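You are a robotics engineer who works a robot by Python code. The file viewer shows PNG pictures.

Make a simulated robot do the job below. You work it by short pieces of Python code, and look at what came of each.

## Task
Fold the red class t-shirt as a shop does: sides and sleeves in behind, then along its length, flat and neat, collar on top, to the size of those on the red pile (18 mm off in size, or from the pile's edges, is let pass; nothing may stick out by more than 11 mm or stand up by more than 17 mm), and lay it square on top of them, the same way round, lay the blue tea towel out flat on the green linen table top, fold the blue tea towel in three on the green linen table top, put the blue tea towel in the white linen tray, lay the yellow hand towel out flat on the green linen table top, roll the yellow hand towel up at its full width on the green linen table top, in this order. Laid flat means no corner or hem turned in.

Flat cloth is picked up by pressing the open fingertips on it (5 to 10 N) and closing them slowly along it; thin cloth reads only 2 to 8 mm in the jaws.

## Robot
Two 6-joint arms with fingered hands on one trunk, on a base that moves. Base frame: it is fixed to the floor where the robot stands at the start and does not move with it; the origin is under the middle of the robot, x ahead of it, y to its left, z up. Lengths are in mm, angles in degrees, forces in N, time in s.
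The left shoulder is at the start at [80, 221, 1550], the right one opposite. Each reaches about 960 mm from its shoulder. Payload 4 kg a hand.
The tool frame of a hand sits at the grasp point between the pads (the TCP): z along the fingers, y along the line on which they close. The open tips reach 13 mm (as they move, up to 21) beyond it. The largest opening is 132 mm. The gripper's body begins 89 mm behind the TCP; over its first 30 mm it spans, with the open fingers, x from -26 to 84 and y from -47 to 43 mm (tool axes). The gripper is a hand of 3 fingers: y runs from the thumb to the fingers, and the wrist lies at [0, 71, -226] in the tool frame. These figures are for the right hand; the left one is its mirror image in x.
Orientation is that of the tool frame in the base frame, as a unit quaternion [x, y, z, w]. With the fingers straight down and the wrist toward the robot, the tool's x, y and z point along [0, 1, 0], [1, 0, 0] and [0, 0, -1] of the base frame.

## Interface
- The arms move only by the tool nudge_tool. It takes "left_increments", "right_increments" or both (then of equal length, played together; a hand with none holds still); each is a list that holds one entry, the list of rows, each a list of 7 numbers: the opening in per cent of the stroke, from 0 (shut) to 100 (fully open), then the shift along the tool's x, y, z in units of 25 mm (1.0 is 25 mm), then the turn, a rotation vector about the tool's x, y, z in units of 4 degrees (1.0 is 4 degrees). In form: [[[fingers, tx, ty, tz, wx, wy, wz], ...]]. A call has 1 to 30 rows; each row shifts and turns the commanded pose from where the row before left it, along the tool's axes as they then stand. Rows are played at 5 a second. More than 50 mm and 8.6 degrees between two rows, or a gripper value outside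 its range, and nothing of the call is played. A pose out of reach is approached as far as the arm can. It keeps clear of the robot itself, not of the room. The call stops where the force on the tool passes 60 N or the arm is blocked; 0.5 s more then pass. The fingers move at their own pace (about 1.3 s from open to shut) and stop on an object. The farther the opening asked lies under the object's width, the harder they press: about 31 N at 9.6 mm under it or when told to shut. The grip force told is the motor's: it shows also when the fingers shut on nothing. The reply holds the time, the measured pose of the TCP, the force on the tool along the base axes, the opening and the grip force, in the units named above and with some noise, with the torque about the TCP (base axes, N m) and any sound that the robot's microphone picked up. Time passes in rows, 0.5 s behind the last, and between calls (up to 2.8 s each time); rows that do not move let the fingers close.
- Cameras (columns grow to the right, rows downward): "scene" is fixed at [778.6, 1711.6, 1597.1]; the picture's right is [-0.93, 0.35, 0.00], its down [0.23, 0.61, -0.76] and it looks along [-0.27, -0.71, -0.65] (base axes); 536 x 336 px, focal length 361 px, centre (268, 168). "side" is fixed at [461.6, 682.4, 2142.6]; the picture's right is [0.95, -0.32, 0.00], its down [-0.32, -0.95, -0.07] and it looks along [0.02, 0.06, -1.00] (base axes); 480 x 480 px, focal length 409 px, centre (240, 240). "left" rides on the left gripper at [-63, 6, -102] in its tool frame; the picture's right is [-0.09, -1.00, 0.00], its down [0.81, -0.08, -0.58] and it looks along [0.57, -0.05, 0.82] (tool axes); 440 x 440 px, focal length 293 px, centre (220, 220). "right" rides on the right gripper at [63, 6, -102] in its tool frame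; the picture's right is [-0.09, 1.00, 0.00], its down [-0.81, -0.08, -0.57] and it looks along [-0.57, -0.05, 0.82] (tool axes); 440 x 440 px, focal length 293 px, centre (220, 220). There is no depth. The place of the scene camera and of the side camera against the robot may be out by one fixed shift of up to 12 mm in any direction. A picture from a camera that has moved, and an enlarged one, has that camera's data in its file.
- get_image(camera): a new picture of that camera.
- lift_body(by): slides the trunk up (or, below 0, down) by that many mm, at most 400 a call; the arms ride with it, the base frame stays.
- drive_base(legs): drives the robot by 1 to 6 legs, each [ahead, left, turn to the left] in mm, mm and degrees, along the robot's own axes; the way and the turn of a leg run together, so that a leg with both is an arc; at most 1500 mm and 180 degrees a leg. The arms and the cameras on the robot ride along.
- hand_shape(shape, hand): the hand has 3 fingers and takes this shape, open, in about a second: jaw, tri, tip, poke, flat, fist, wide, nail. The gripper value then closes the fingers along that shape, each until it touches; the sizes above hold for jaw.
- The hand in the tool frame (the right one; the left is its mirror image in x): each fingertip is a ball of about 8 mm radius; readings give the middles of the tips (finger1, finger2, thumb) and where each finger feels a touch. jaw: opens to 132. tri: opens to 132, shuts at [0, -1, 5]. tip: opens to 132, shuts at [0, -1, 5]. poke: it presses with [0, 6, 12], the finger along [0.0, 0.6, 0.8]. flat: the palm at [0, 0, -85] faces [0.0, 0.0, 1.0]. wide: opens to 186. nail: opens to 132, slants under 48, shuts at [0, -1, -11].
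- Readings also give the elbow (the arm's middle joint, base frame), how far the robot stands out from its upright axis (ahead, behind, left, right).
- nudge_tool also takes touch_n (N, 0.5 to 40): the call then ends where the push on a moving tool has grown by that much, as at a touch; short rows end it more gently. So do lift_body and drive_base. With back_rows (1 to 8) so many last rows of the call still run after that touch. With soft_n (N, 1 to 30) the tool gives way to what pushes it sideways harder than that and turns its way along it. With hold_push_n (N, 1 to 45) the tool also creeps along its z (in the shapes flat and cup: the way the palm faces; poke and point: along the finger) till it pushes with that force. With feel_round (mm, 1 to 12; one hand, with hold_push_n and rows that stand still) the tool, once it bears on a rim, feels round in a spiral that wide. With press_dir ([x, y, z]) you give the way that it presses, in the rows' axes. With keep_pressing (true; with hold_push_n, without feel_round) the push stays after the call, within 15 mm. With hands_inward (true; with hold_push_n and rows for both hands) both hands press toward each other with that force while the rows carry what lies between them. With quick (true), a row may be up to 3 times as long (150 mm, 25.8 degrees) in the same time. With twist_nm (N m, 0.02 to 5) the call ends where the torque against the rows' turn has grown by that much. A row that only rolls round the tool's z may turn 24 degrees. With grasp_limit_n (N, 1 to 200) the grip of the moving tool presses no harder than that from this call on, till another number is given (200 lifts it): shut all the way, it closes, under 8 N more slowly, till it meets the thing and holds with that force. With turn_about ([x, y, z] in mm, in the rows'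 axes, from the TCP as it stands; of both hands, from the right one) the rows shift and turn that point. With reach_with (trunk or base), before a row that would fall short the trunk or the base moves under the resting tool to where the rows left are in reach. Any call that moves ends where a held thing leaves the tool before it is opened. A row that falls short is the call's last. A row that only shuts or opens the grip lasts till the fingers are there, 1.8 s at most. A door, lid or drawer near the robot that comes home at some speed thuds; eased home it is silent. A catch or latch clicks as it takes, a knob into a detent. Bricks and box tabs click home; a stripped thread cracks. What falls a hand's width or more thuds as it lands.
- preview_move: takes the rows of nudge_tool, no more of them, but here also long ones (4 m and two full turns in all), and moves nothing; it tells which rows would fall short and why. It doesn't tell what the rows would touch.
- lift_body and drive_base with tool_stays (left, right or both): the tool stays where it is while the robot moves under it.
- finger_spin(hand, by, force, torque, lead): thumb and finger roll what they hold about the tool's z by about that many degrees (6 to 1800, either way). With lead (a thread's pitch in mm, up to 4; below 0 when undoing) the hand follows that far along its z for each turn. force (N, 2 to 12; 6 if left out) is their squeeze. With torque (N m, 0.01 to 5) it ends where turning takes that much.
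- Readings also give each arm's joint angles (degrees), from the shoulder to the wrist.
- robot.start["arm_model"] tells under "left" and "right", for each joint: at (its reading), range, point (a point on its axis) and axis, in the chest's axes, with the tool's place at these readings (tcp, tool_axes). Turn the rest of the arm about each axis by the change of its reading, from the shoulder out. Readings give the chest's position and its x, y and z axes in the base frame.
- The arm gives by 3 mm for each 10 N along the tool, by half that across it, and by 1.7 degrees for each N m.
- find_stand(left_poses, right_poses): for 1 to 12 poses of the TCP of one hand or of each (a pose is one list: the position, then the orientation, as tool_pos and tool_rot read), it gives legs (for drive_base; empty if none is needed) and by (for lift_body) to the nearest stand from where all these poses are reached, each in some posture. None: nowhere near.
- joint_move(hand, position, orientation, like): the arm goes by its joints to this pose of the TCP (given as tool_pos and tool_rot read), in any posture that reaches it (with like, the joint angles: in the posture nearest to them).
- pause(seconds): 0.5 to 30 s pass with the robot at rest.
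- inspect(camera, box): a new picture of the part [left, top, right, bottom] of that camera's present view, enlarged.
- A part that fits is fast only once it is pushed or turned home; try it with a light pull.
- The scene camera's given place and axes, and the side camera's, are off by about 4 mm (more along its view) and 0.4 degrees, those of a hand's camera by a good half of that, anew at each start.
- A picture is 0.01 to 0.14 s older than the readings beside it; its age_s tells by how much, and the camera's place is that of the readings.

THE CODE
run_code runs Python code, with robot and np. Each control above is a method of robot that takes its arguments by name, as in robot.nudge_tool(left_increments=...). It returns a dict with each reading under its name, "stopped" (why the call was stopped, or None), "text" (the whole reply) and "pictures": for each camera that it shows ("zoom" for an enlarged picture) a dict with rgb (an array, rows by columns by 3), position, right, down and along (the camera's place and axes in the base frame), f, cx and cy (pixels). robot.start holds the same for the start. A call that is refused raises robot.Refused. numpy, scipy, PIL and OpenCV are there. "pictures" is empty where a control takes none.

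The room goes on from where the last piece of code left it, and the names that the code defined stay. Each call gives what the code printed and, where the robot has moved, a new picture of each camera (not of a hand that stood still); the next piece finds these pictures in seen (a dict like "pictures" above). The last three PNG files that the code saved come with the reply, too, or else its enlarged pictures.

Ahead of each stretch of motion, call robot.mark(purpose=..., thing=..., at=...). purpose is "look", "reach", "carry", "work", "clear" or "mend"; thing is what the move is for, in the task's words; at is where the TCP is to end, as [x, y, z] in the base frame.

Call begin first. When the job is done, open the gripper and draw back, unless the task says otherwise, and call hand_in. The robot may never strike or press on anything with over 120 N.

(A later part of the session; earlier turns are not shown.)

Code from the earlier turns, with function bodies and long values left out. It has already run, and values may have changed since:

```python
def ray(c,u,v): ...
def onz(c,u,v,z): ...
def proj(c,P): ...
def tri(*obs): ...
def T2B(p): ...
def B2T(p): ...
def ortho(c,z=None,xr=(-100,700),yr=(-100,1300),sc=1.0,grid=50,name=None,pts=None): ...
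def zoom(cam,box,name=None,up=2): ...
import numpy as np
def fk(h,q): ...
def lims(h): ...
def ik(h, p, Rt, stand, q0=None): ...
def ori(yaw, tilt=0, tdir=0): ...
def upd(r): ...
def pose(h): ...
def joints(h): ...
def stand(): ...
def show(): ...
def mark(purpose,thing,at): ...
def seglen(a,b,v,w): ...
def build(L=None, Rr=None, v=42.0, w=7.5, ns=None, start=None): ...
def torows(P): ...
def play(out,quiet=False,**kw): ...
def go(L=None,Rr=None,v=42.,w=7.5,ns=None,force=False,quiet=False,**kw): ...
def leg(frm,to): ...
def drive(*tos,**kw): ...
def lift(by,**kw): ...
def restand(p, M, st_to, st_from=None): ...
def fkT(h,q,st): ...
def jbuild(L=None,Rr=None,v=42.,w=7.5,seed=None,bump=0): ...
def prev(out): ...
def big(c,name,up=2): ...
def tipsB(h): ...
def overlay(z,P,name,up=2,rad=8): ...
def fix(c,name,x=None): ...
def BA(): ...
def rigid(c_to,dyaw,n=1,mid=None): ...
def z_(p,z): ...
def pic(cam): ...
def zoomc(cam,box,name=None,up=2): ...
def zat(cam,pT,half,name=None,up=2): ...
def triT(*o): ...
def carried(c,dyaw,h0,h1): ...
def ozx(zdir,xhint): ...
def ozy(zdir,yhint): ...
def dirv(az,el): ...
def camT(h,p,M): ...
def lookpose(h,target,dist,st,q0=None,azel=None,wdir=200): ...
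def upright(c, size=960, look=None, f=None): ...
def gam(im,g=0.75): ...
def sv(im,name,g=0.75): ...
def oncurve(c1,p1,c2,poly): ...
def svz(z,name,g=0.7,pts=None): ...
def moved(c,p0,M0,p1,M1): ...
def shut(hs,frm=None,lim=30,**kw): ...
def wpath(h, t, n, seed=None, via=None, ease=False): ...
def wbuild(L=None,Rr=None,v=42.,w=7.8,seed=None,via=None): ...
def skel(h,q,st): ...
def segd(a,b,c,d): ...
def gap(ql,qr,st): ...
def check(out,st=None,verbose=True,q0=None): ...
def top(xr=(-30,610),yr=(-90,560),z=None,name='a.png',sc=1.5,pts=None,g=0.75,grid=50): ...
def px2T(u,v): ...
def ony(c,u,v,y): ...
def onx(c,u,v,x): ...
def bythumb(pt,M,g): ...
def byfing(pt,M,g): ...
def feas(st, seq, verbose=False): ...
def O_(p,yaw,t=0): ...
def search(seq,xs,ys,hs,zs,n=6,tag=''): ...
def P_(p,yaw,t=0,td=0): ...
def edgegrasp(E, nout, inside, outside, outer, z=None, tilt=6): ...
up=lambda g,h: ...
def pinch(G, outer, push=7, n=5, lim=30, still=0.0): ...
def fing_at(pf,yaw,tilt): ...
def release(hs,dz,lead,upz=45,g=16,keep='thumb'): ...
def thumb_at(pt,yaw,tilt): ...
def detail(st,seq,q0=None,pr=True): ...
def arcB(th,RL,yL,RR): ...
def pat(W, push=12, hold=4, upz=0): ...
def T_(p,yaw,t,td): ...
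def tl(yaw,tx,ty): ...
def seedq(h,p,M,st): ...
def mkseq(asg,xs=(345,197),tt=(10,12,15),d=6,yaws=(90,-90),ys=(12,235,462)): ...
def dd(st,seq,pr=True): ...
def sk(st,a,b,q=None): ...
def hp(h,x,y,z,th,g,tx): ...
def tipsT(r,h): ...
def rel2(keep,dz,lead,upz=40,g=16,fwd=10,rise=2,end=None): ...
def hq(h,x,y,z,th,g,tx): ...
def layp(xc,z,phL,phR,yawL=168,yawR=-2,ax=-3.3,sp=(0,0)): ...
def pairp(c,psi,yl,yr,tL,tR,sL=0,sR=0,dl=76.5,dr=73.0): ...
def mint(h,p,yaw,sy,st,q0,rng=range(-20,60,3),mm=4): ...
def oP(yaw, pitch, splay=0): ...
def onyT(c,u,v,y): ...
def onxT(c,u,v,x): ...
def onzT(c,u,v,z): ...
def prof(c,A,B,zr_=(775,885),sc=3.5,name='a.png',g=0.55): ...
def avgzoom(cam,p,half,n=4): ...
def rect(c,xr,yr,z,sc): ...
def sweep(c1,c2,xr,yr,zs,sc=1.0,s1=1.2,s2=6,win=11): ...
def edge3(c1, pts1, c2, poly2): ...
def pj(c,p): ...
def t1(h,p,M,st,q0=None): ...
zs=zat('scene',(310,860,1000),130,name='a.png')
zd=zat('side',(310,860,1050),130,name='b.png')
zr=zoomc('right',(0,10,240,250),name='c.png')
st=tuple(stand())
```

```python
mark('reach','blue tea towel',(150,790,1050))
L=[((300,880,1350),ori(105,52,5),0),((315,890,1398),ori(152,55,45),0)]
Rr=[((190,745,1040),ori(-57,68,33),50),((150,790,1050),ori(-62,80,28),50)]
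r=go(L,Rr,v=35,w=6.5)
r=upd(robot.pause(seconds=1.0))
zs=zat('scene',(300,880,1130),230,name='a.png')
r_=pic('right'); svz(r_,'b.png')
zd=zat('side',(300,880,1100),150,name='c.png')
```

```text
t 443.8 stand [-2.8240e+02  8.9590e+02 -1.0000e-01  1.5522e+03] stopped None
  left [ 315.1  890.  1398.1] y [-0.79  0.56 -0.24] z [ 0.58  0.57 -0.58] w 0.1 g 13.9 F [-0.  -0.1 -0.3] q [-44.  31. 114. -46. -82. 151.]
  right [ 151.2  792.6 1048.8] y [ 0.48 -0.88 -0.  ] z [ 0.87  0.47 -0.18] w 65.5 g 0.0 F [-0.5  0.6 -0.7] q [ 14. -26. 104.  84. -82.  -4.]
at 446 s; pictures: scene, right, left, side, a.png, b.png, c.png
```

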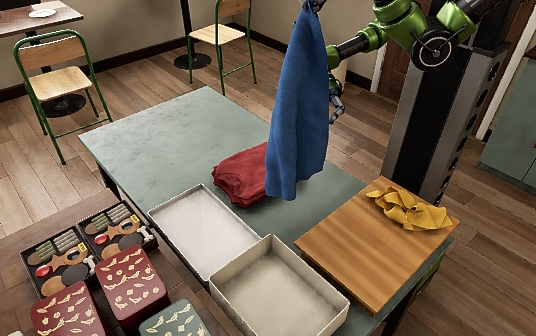

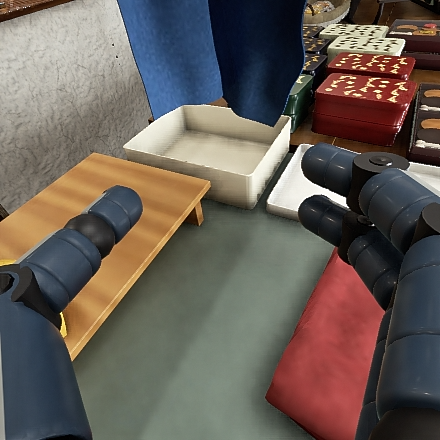

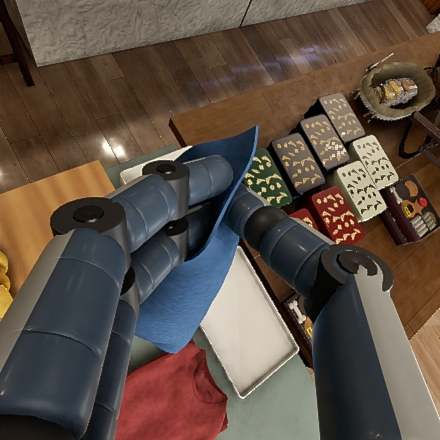

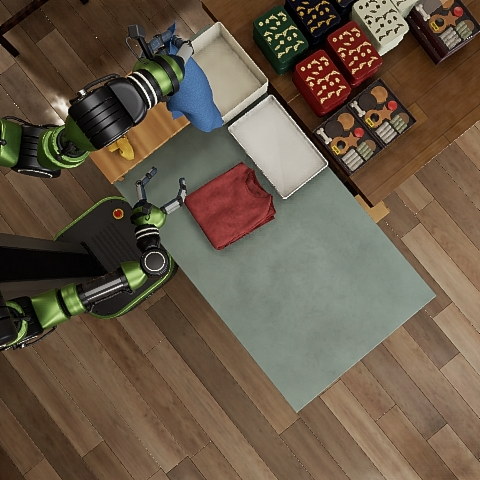

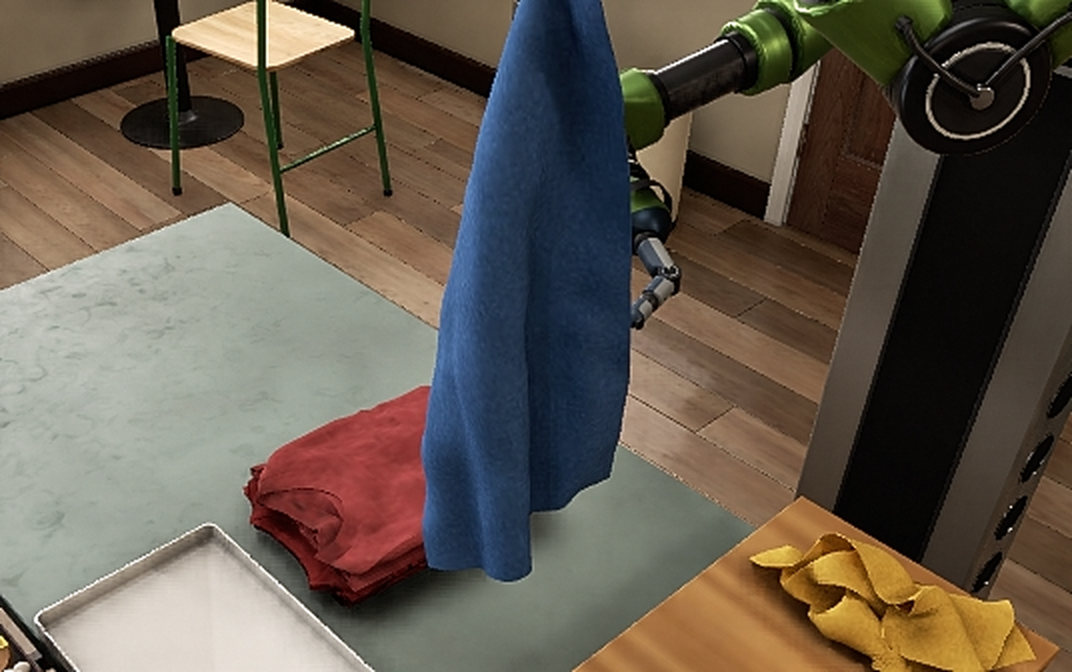

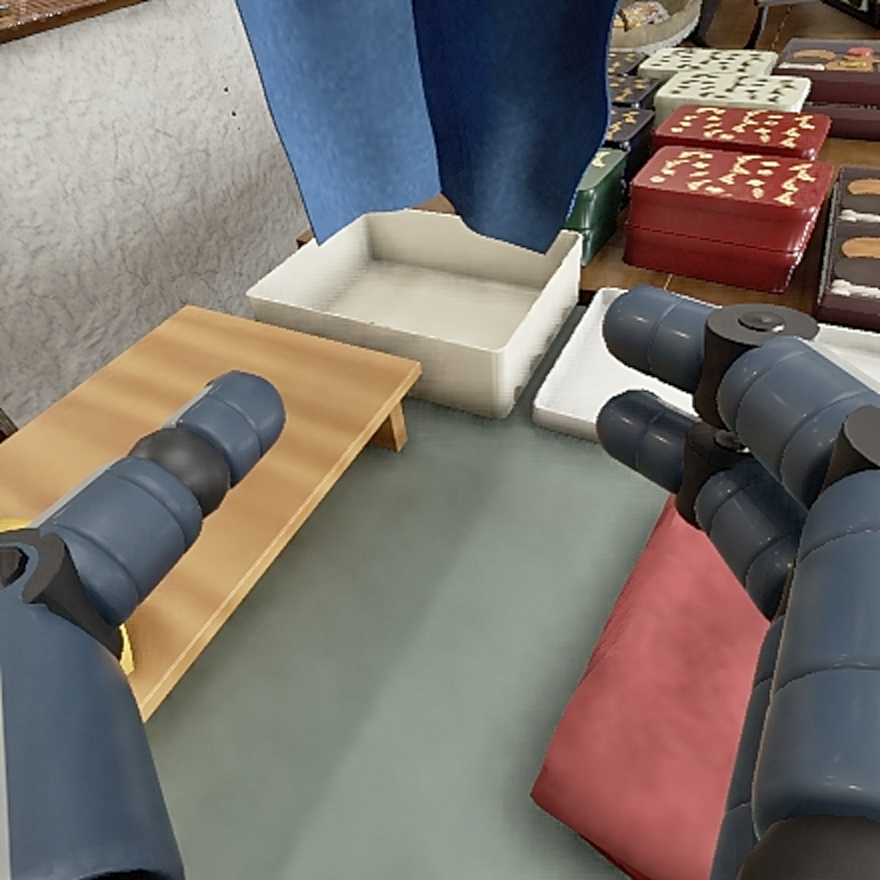

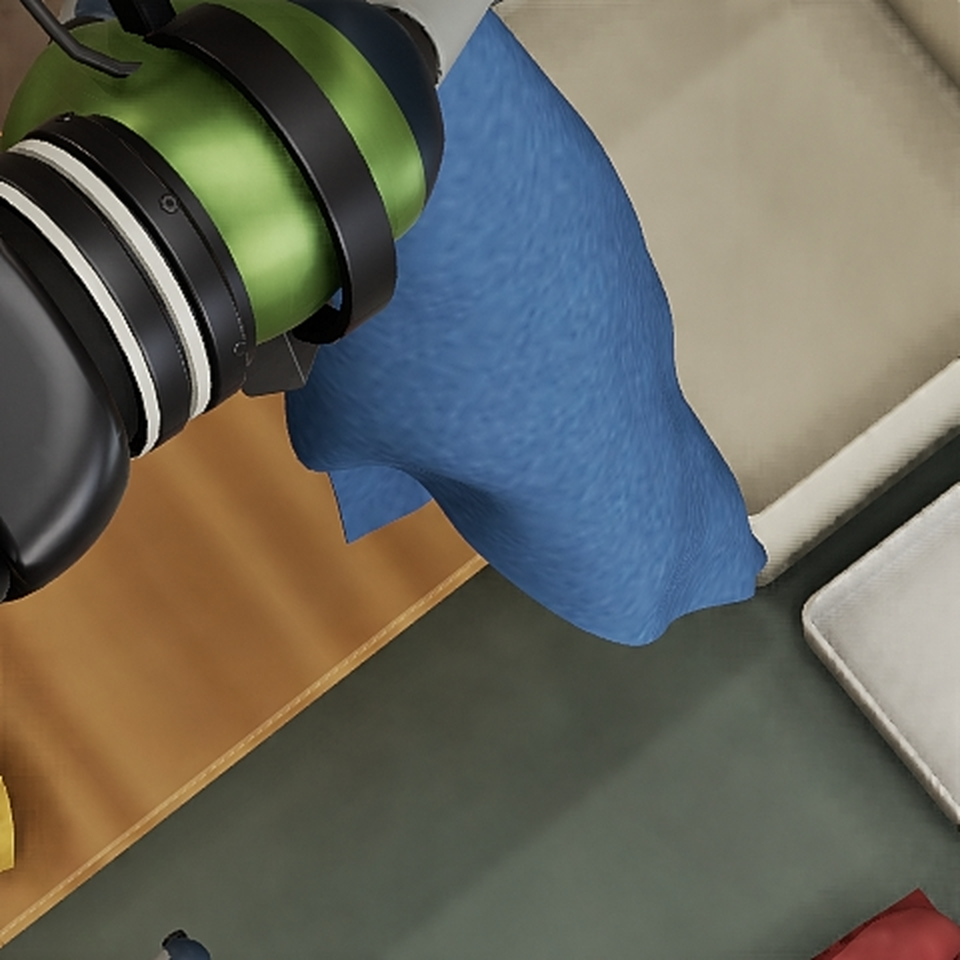

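```python
r_=pic('right'); zd=zat('side',(300,880,1100),150)
Cb=triT((r_,320,246),(zd,348,543)); print('Cb',Cb)
za=zat('side',Cb[0]+np.array([20,0,20]),45,name='a.png')
zb=zoomc('right',(110,0,250,140),name='b.png')
zc=zat('scene',(330,900,1020),90,name='c.png')
print(edge3(zd,[(342,520),(335,495),(329,473)],r_,[(320,246),(300,190),(280,135),(258,65),(237,0)]))
print(edge3(zd,[(370,532),(400,517),(430,502)],r_,[(320,246),(342,227),(362,213),(395,211),(420,205),(440,193)]))
```

```text
Cb (array([ 267.6,  924.2, 1006.7]), [4.3, 4.3])
[(array([ 264.8,  920.5, 1044.5]), [0.0, 0.0]), (array([ 267. ,  924.2, 1055.6]), [0.0, 0.0]), (array([ 268.8,  926.6, 1066.6]), [0.0, 0.0])]
[(array([ 274.7,  926.8, 1002.5]), [1.3, 1.3]), (array([ 285.2,  925.6, 1002.6]), [0.0, 0.0]), (array([ 296.2,  922.5, 1004.6]), [0.0, 0.0])]
at 446 s; pictures: a.png, b.png, c.png
```

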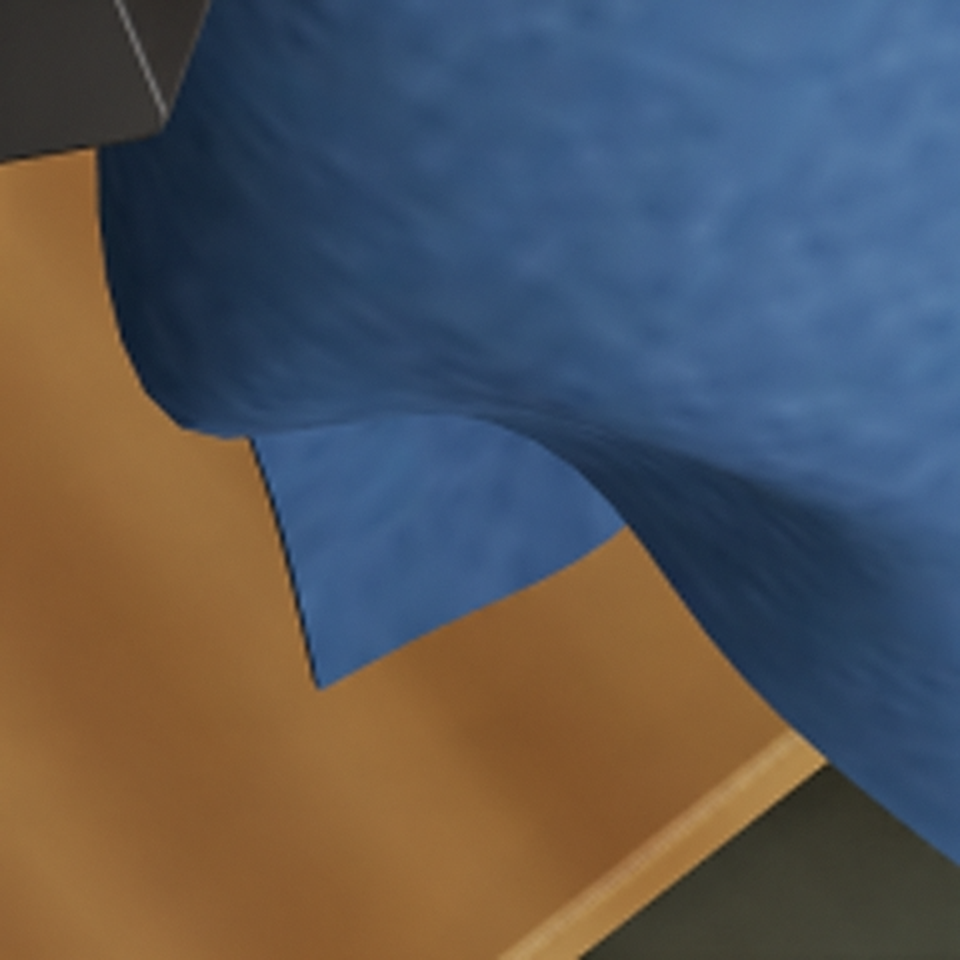

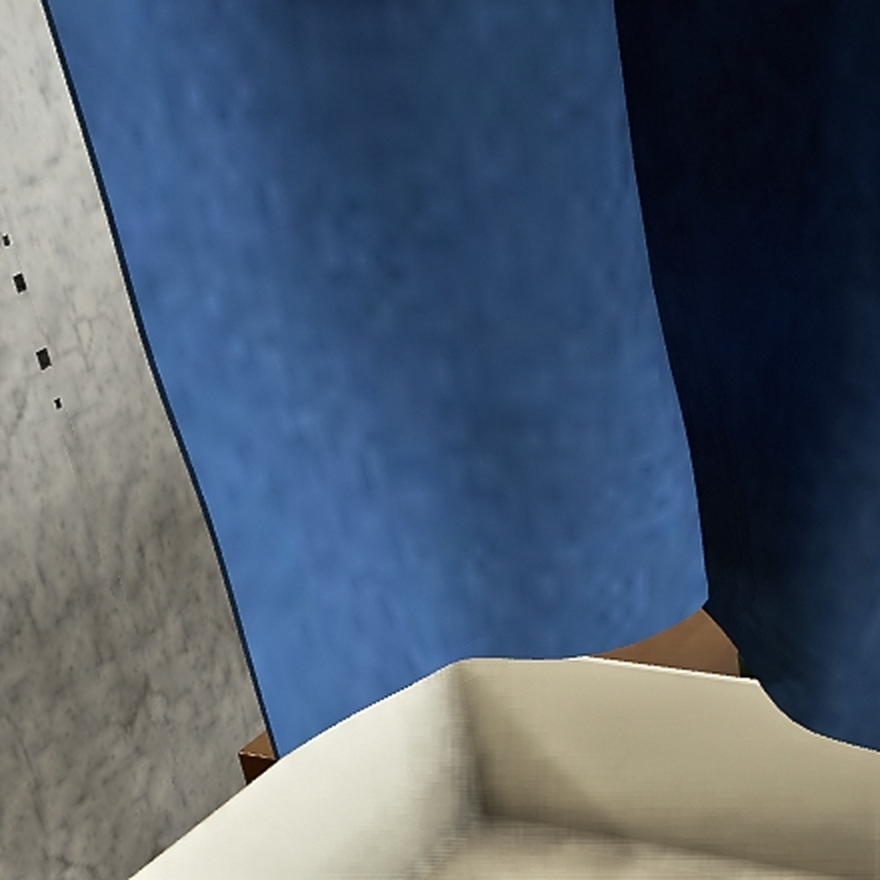

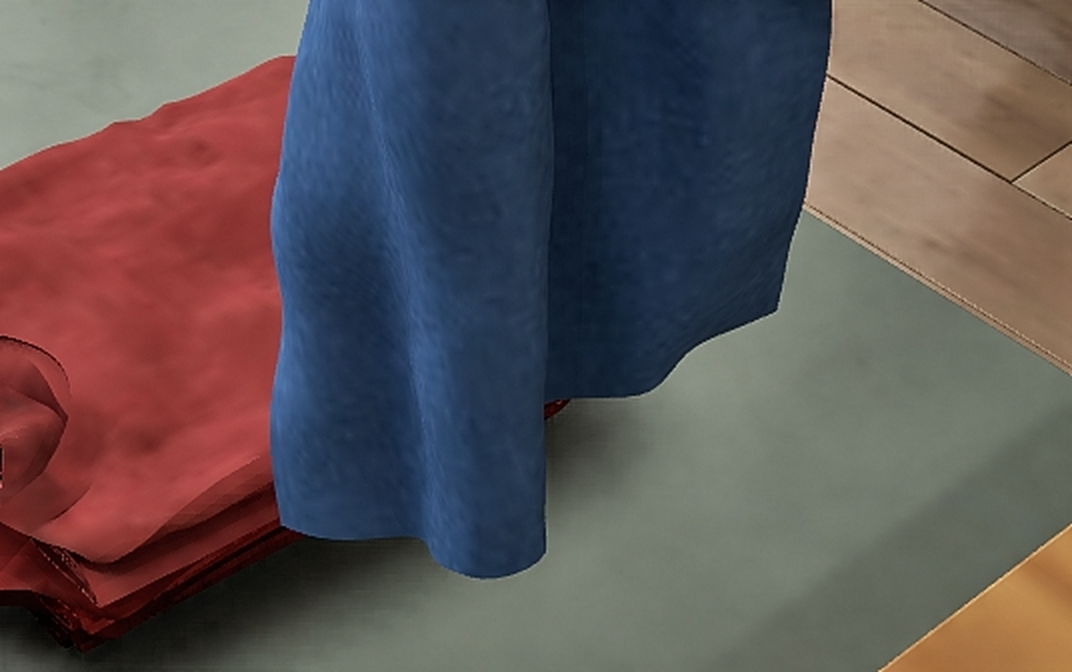

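```python
print(triT((zb,276,757),(za,317,688),(zc,777,310)))
print(triT((za,317,688),(zc,777,310)), triT((zb,276,757),(zc,777,310)))
print(edge3(zc,[(785,270),(797,230),(812,160),(825,90)],zb,[(276,757),(215,560),(155,380),(100,190),(40,0)]))
print(edge3(zc,[(740,325),(700,345),(670,375),(640,395),(590,397)],zb,[(276,757),(360,710),(455,660),(530,658),(600,655),(660,632),(708,600)]))
```

```text
(array([ 265.3,  926.2, 1009.9]), [2.5, 1.0, 1.5])
(array([ 264.7,  927.2, 1010.4]), [0.3, 0.3]) (array([ 265.1,  925.4, 1009.6]), [2.0, 2.0])
[(array([ 282.9,  942.3, 1045.1]), [0.0, 0.0]), (array([ 288.9,  948.9, 1066.3]), [0.0, 0.0]), (array([ 291.6,  952.8, 1093.2]), [0.0, 0.0]), (array([ 272.9,  937.5, 1096.9]), [2.0, 2.0])]
[(array([ 275.2,  923.5, 1008.6]), [0.0, 0.0]), (array([ 288.9,  921.4, 1008. ]), [0.0, 0.0]), (array([ 301.9,  922.5, 1005.6]), [0.0, 0.0]), (array([ 312.4,  921.4, 1003.8]), [0.0, 0.0]), (array([ 321.2,  911.4, 1001.6]), [0.0, 0.0])]
at 446 s; pictures: none, as the robot has not moved
```

```python
Mg=ori(-76,108,14)
P=np.array([283,924,1034.])
zt=Mg[:,2]; pg=P-5*zt
Rr=[(pg-55*zt+np.array([0,-8,0]),ori(-73,103,17),42),(pg,Mg,38)]
out=build(None,Rr,v=30); check(out)
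print(pg)
```

```text
right rows 7 err (0, 0) margin (22, 7, [-25.0, 1.0, 56.0, 142.0, -55.0, -70.0]) jump 14 qend [-25.   1.  56. 142. -55. -70.]
gap (153, 0, 1, 7)
[ 278.38596963  922.84959302 1032.45491503]
at 446 s; pictures: none, as the robot has not moved
```

```python
mark('reach','blue tea towel',pg)
r=go(None,[(pg-45*zt+np.array([0,-3,0]),ori(-75,106,15),40)],v=30,w=6)
r_=pic('right'); svz(r_,'a.png')
zc=zat('scene',(270,920,1030),80,name='b.png')
za=zat('side',(270,920,1030),70,name='c.png')
print(tipsT(r,'right'))
```

```text
t 447.7 stand [-2.8240e+02  8.9590e+02 -1.0000e-01  1.5526e+03] stopped None
  left [ 315.3  890.1 1397.4] y [-0.79  0.56 -0.24] z [ 0.58  0.57 -0.58] w 0.1 g 14.0 F [-0.   0.2 -1. ] q [-44.  31. 114. -47. -82. 151.]
  right [ 237.1  907.7 1020.8] y [ 0.26 -0.97  0.  ] z [0.93 0.25 0.28] w 52.9 g 0.1 F [ 0.7 -0.7  0.5] q [-24.  -5.  62. 141. -54. -68.]
[array([ 247.3,  875.3, 1033.7]), array([ 253.5,  876.7, 1010.7]), array([ 231.7,  943.1, 1022.4])]
at 449 s; pictures: scene, right, side, a.png, b.png, c.png
```

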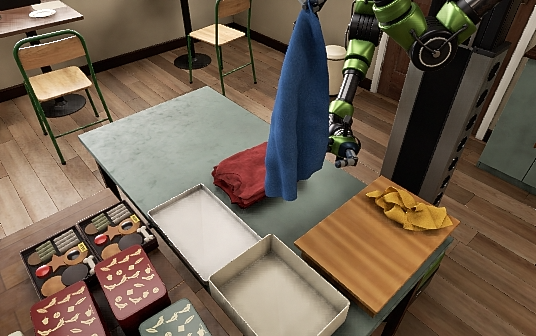

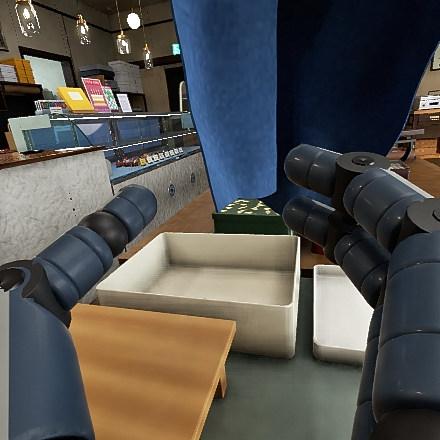

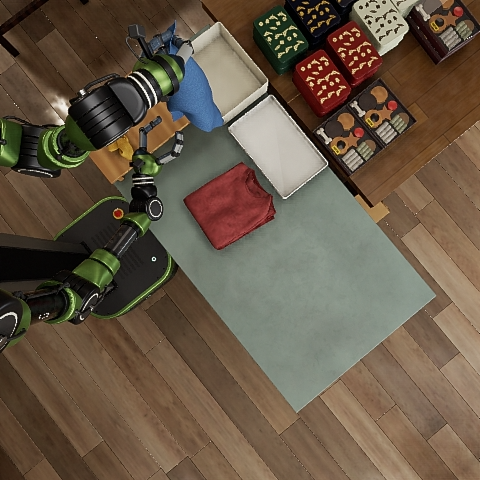

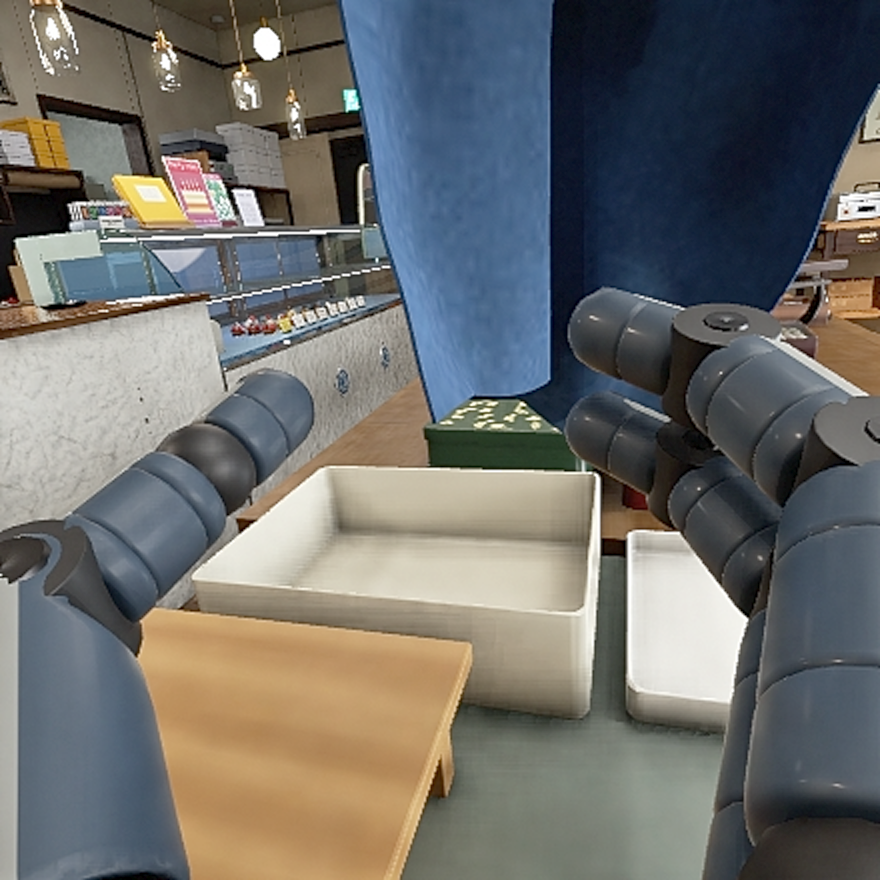

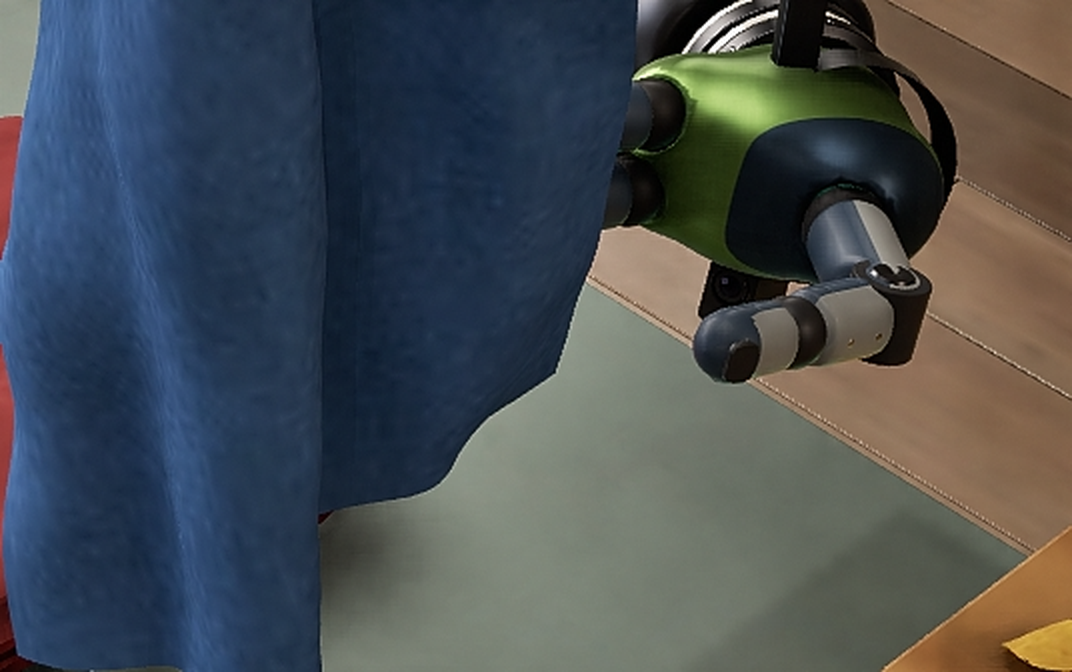

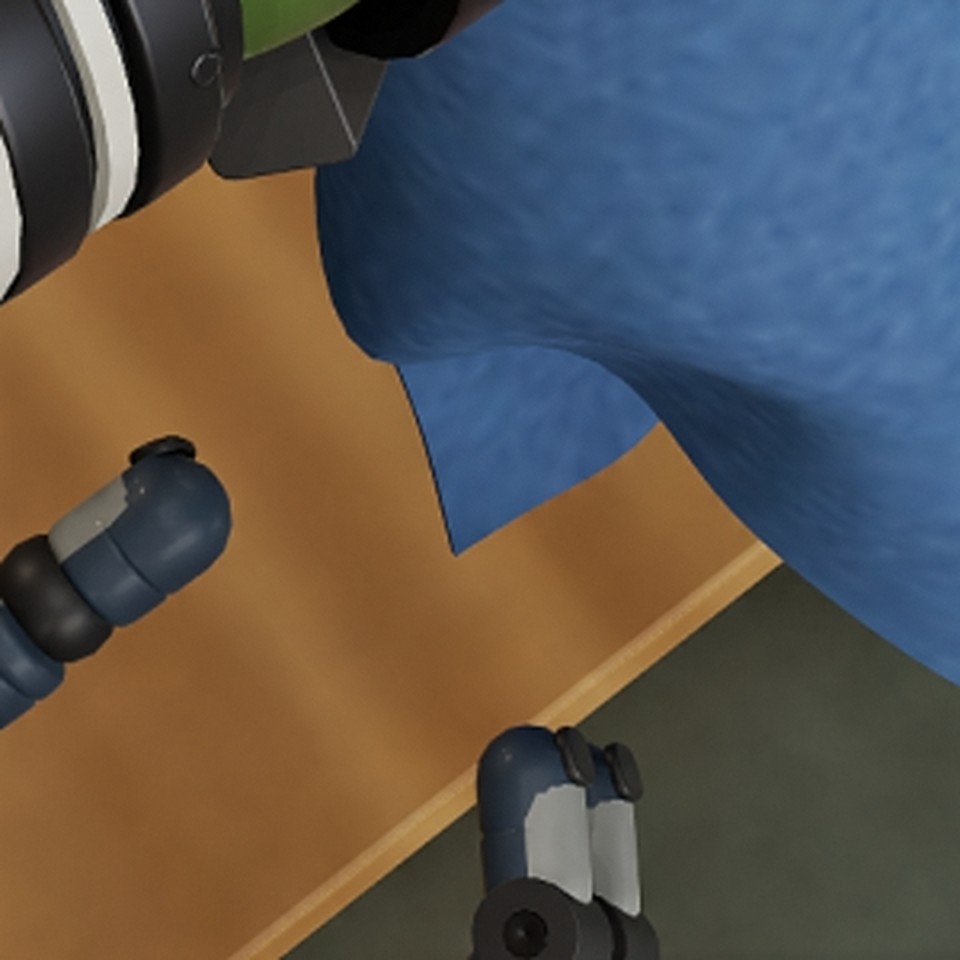

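```python
mark('reach','blue tea towel',pg)
r=go(None,[(pg+np.array([0,0,1]),Mg,30),(pg+np.array([0,0,1]),Mg,0),(pg+np.array([0,0,1]),Mg,0)],ns=[2,3,2],grasp_limit_n=14)
r_=pic('right'); svz(r_,'a.png')
zc=zat('scene',(280,920,1030),60,name='b.png')
```

```text
t 452.7 stand [-2.8240e+02  8.9590e+02 -1.0000e-01  1.5526e+03] stopped None
  left [ 315.3  889.8 1397.4] y [-0.79  0.56 -0.24] z [ 0.58  0.57 -0.58] w 0.1 g 14.5 F [ 0.6  0.4 -1.2] q [-44.  31. 114. -47. -82. 151.]
  right [ 278.6  922.2 1032.3] y [ 0.24 -0.97  0.  ] z [0.92 0.23 0.31] w 0.0 g 13.7 F [ 0.   0.  -0.1] q [-24.   2.  56. 142. -55. -70.]
at 453 s; pictures: scene, right, side, a.png, b.png
```

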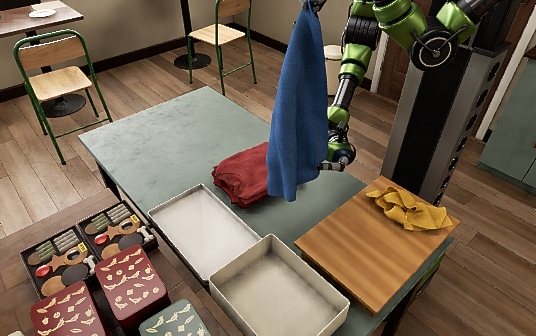

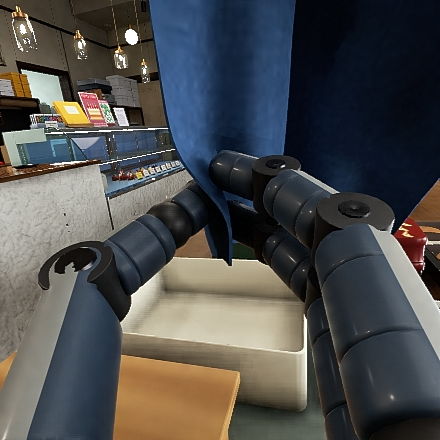

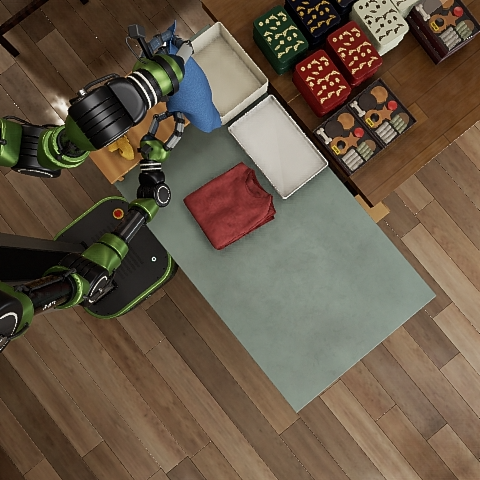

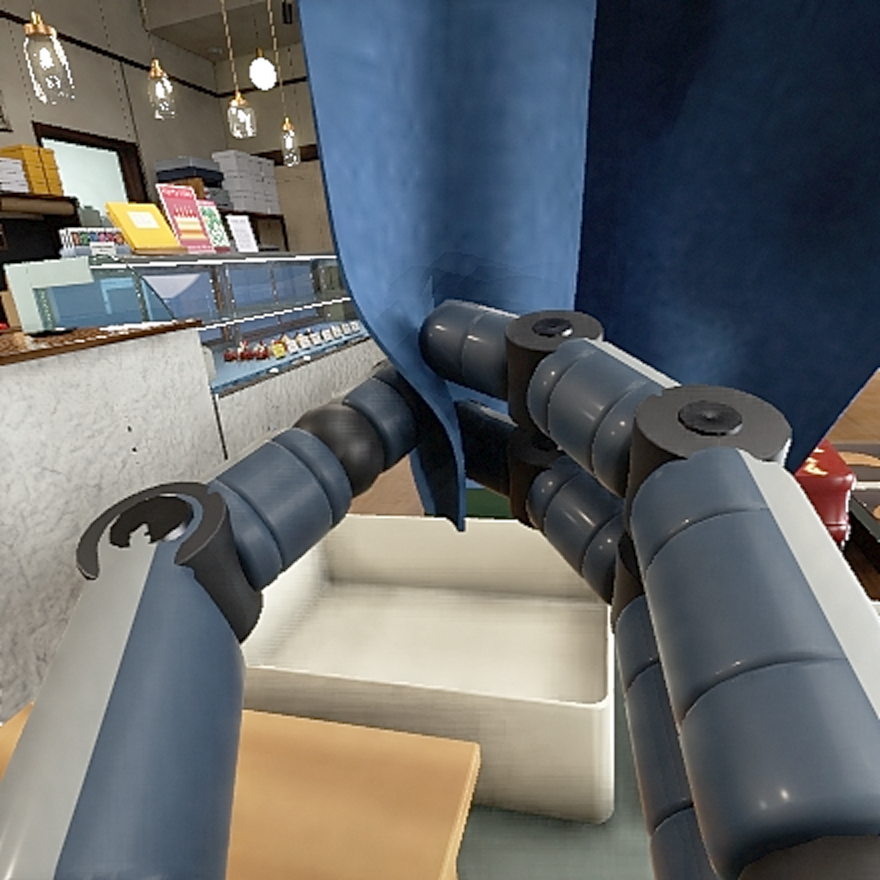

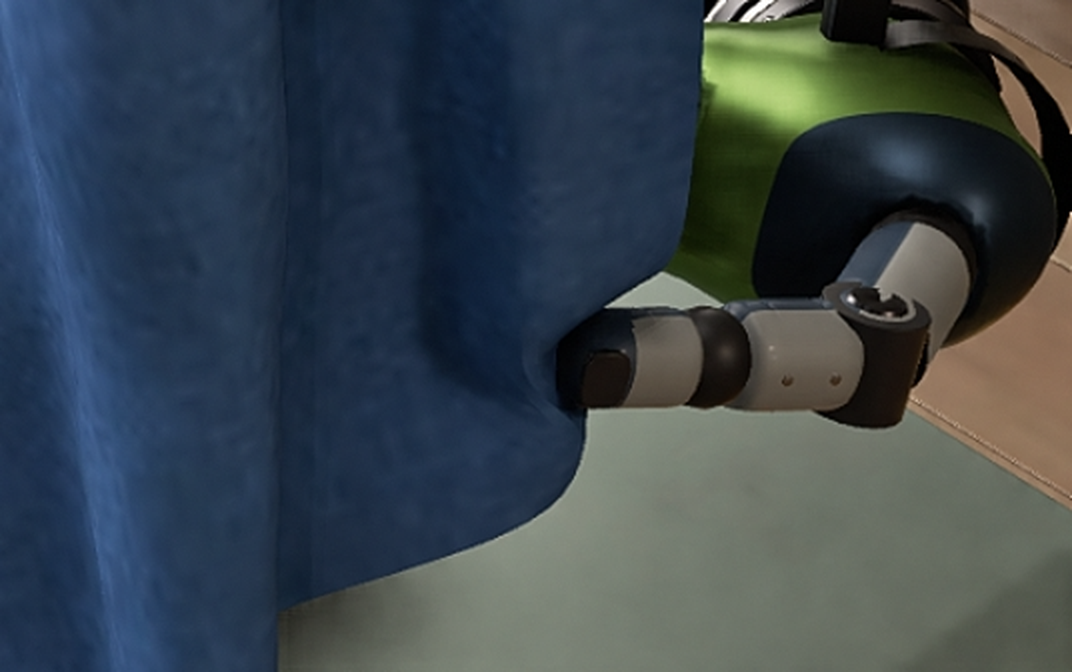

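```python
def linep(m,a,e,half):
    a=np.radians(a); e=np.radians(e)
    d=np.array([np.cos(e)*np.cos(a),np.cos(e)*np.sin(a),np.sin(e)])
    return np.array(m)+half*d, np.array(m)-half*d
def tcp(p,M): return np.array(p,float)-5*M[:,2]
L=[];Rr=[]
for m,a,e,hf,ML,MR in [((312,905,1195),-8,60,178,ori(150,50,45),ori(-74,85,14)),
                   ((312,895,1170),5,32,177,ori(148,42,45),ori(-72,60,10)),
                   ((300,885,1160),15,0,177,ori(148,32,45),ori(-72,38,5))]:
    a_,b_=linep(m,a,e,hf); L.append((tcp(a_,ML),ML,0)); Rr.append((tcp(b_,MR),MR,0)); print(a_.round(),b_.round())
out=build(L,Rr,v=30,w=6); check(out)
```

```text
[ 400.  893. 1349.] [ 224.  917. 1041.]
[ 462.  908. 1264.] [ 162.  882. 1076.]
[ 471.  931. 1160.] [ 129.  839. 1160.]
left rows 13 err (0, 0) margin (10, 13, [-23.0, 34.0, 76.0, -18.0, -58.0, 162.0]) jump 4 qend [-23.  34.  76. -18. -58. 162.]
right rows 13 err (0, 0) margin (4, 13, [-23.0, -17.0, 143.0, 29.0, -88.0, 91.0]) jump 22 qend [-23. -17. 143.  29. -88.  91.]
gap (37, 1, 4, 12)
at 453 s; pictures: none, as the robot has not moved
```

```python
st=tuple(stand())
for a,ym in ((15,885),(25,885),(25,930),(32,930),(25,980)):
  for tl_,tr in ((32,38),(25,28)):
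    ML=ori(140+a*0.7,tl_,45); MR=ori(-75+a*0.4,tr,10)
    a_,b_=linep((305,ym,1145),a,0,177)
    print(a,ym,tl_,tr,sk(st,(tcp(a_,ML),ML),(tcp(b_,MR),MR))[:2])
```

```text
15 885 32 38 ([('l', 0, 6, [-24, 34, 73, -20, -55, 166]), ('r', 0, 7, [-19, -18, 140, 34, -88, 84])], (47, 1, 4))
15 885 25 28 ([('l', 0, 7, [-21, 36, 72, -13, -59, 165]), ('r', 0, 9, [-18, -10, 138, 37, -100, 93])], (51, 1, 4))
25 885 32 38 ([('l', 0, 0, [-22, 30, 79, -24, -55, 172]), ('r', 0, 7, [-12, -17, 140, 38, -95, 77])], (77, 1, 4))
25 885 25 28 ([('l', 0, 2, [-20, 32, 78, -16, -59, 170]), ('r', 0, 9, [-12, -9, 137, 40, -106, 86])], (82, 1, 4))
25 930 32 38 ([('l', 0, 6, [-18, 28, 83, -19, -55, 166]), ('r', 0, 9, [-22, -14, 138, 32, -90, 84])], (63, 1, 4))
25 930 25 28 ([('l', 0, 7, [-15, 30, 82, -12, -60, 165]), ('r', 0, 12, [-21, -7, 135, 36, -102, 92])], (69, 1, 4))
32 930 32 38 ([('l', 0, 1, [-17, 25, 86, -22, -55, 171]), ('r', 0, 10, [-18, -13, 137, 35, -95, 79])], (83, 1, 4))
32 930 25 28 ([('l', 0, 3, [-14, 28, 85, -15, -60, 169]), ('r', 0, 9, [-17, -6, 134, 38, -106, 87])], (89, 1, 4))
25 980 32 38 ([('l', 0, 12, [-12, 26, 86, -14, -55, 160]), ('r', 0, 12, [-32, -11, 135, 27, -87, 91])], (48, 1, 4))
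25 980 25 28 ([('l', 0, 12, [-10, 28, 85, -7, -60, 160]), ('r', 0, 15, [-30, -4, 132, 31, -98, 98])], (54, 1, 4))
at 453 s; pictures: none, as the robot has not moved
```

```python
L=[];Rr=[]
for m,a,e,hf,ML,MR in [((312,908,1195),-6,60,178,ori(150,50,45),ori(-73,85,14)),
                   ((312,912,1168),10,32,177,ori(150,40,45),ori(-70,58,10)),
                   ((308,915,1150),22,0,177,ori(150,28,45),ori(-68,33,10))]:
    a_,b_=linep(m,a,e,hf); L.append((tcp(a_,ML),ML,0)); Rr.append((tcp(b_,MR),MR,0))
mark('work','blue tea towel',L[-1][0])
r=go(L,Rr,v=26,w=5)
zs=zat('scene',(308,915,1050),260,name='a.png')
l_=pic('left'); svz(l_,'b.png')
r_=pic('right'); svz(r_,'c.png')
```

```text
t 458.5 stand [-2.8240e+02  8.9590e+02 -1.0000e-01  1.5526e+03] stopped None
  left [ 469.6  982.1 1154. ] y [-0.85  0.52 -0.12] z [ 0.33  0.34 -0.88] w 0.1 g 13.3 F [-1.1 -1.1  0.5] q [-18.  32.  80. -11. -60. 158.]
  right [ 140.9  850.2 1154.6] y [ 0.34 -0.93  0.11] z [ 0.54  0.09 -0.84] w 0.0 g 14.0 F [ 0.1  0.5 -0.6] q [-20. -11. 138.  35. -96.  90.]
at 460 s; pictures: scene, right, left, side, a.png, b.png, c.png
```

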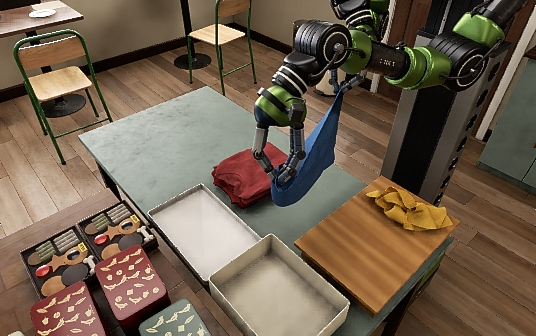

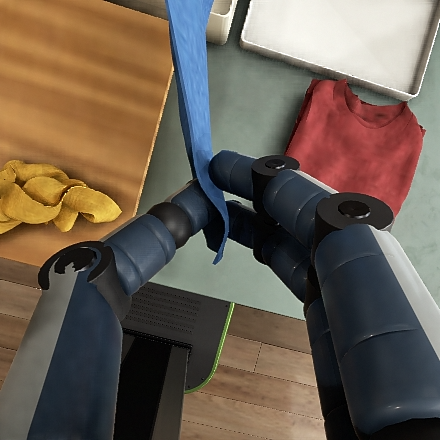

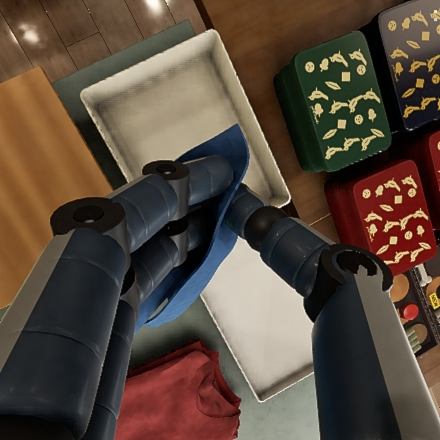

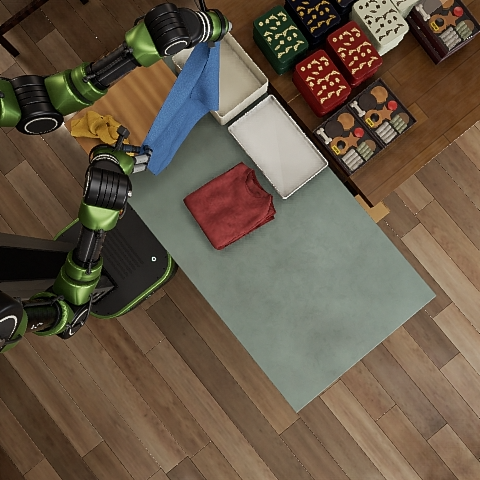

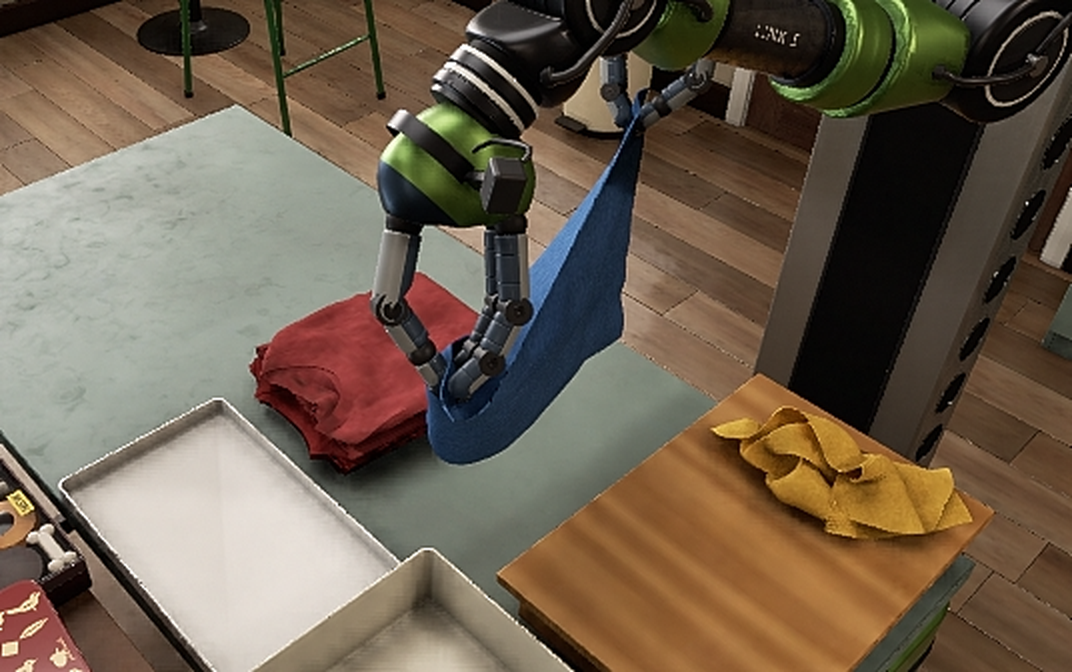

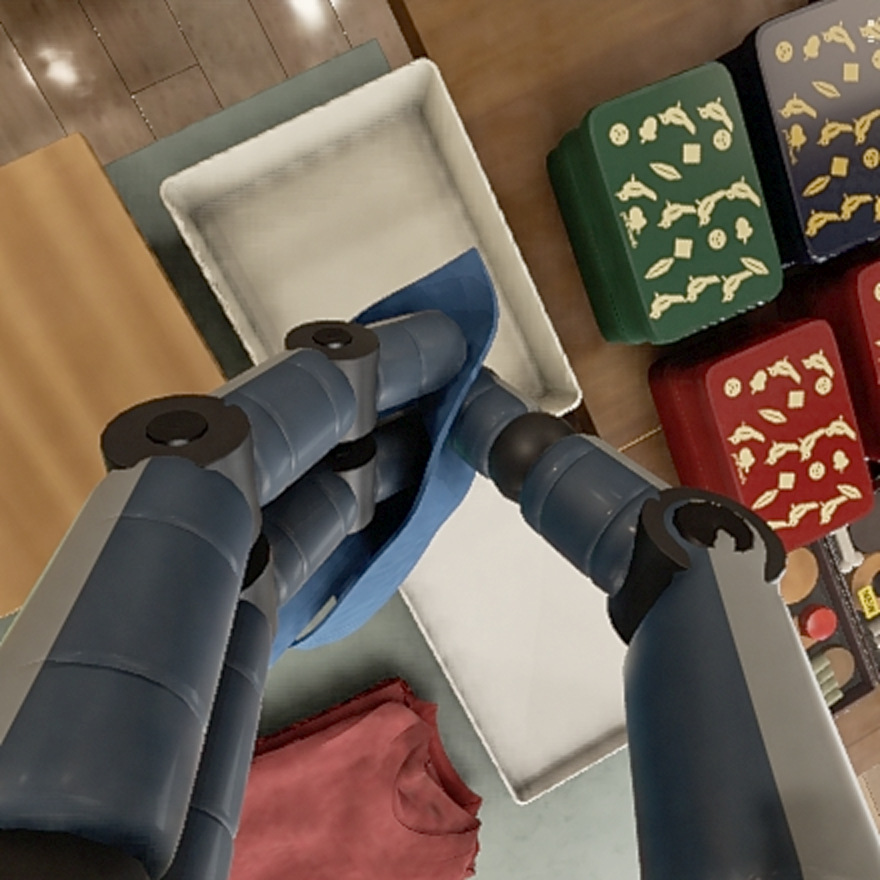

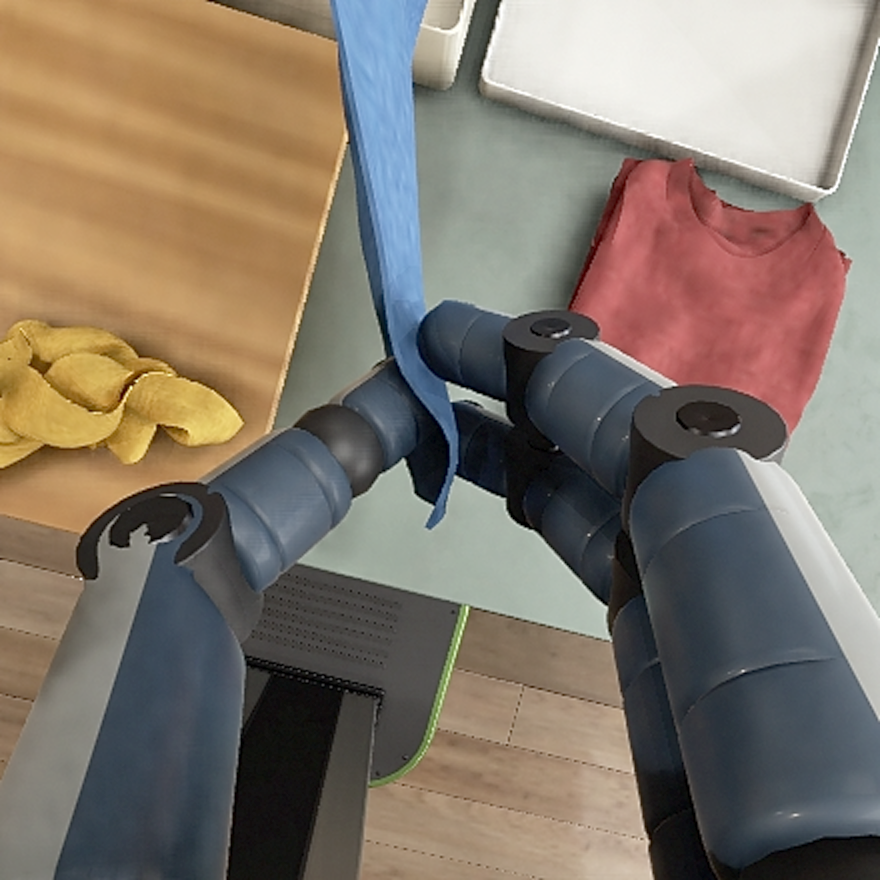

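```python
zd=zat('side',(308,915,1050),260,name='a.png')
zs=zat('scene',(330,930,1050),140,name='b.png')
```

```text
at 460 s; pictures: a.png, b.png
```

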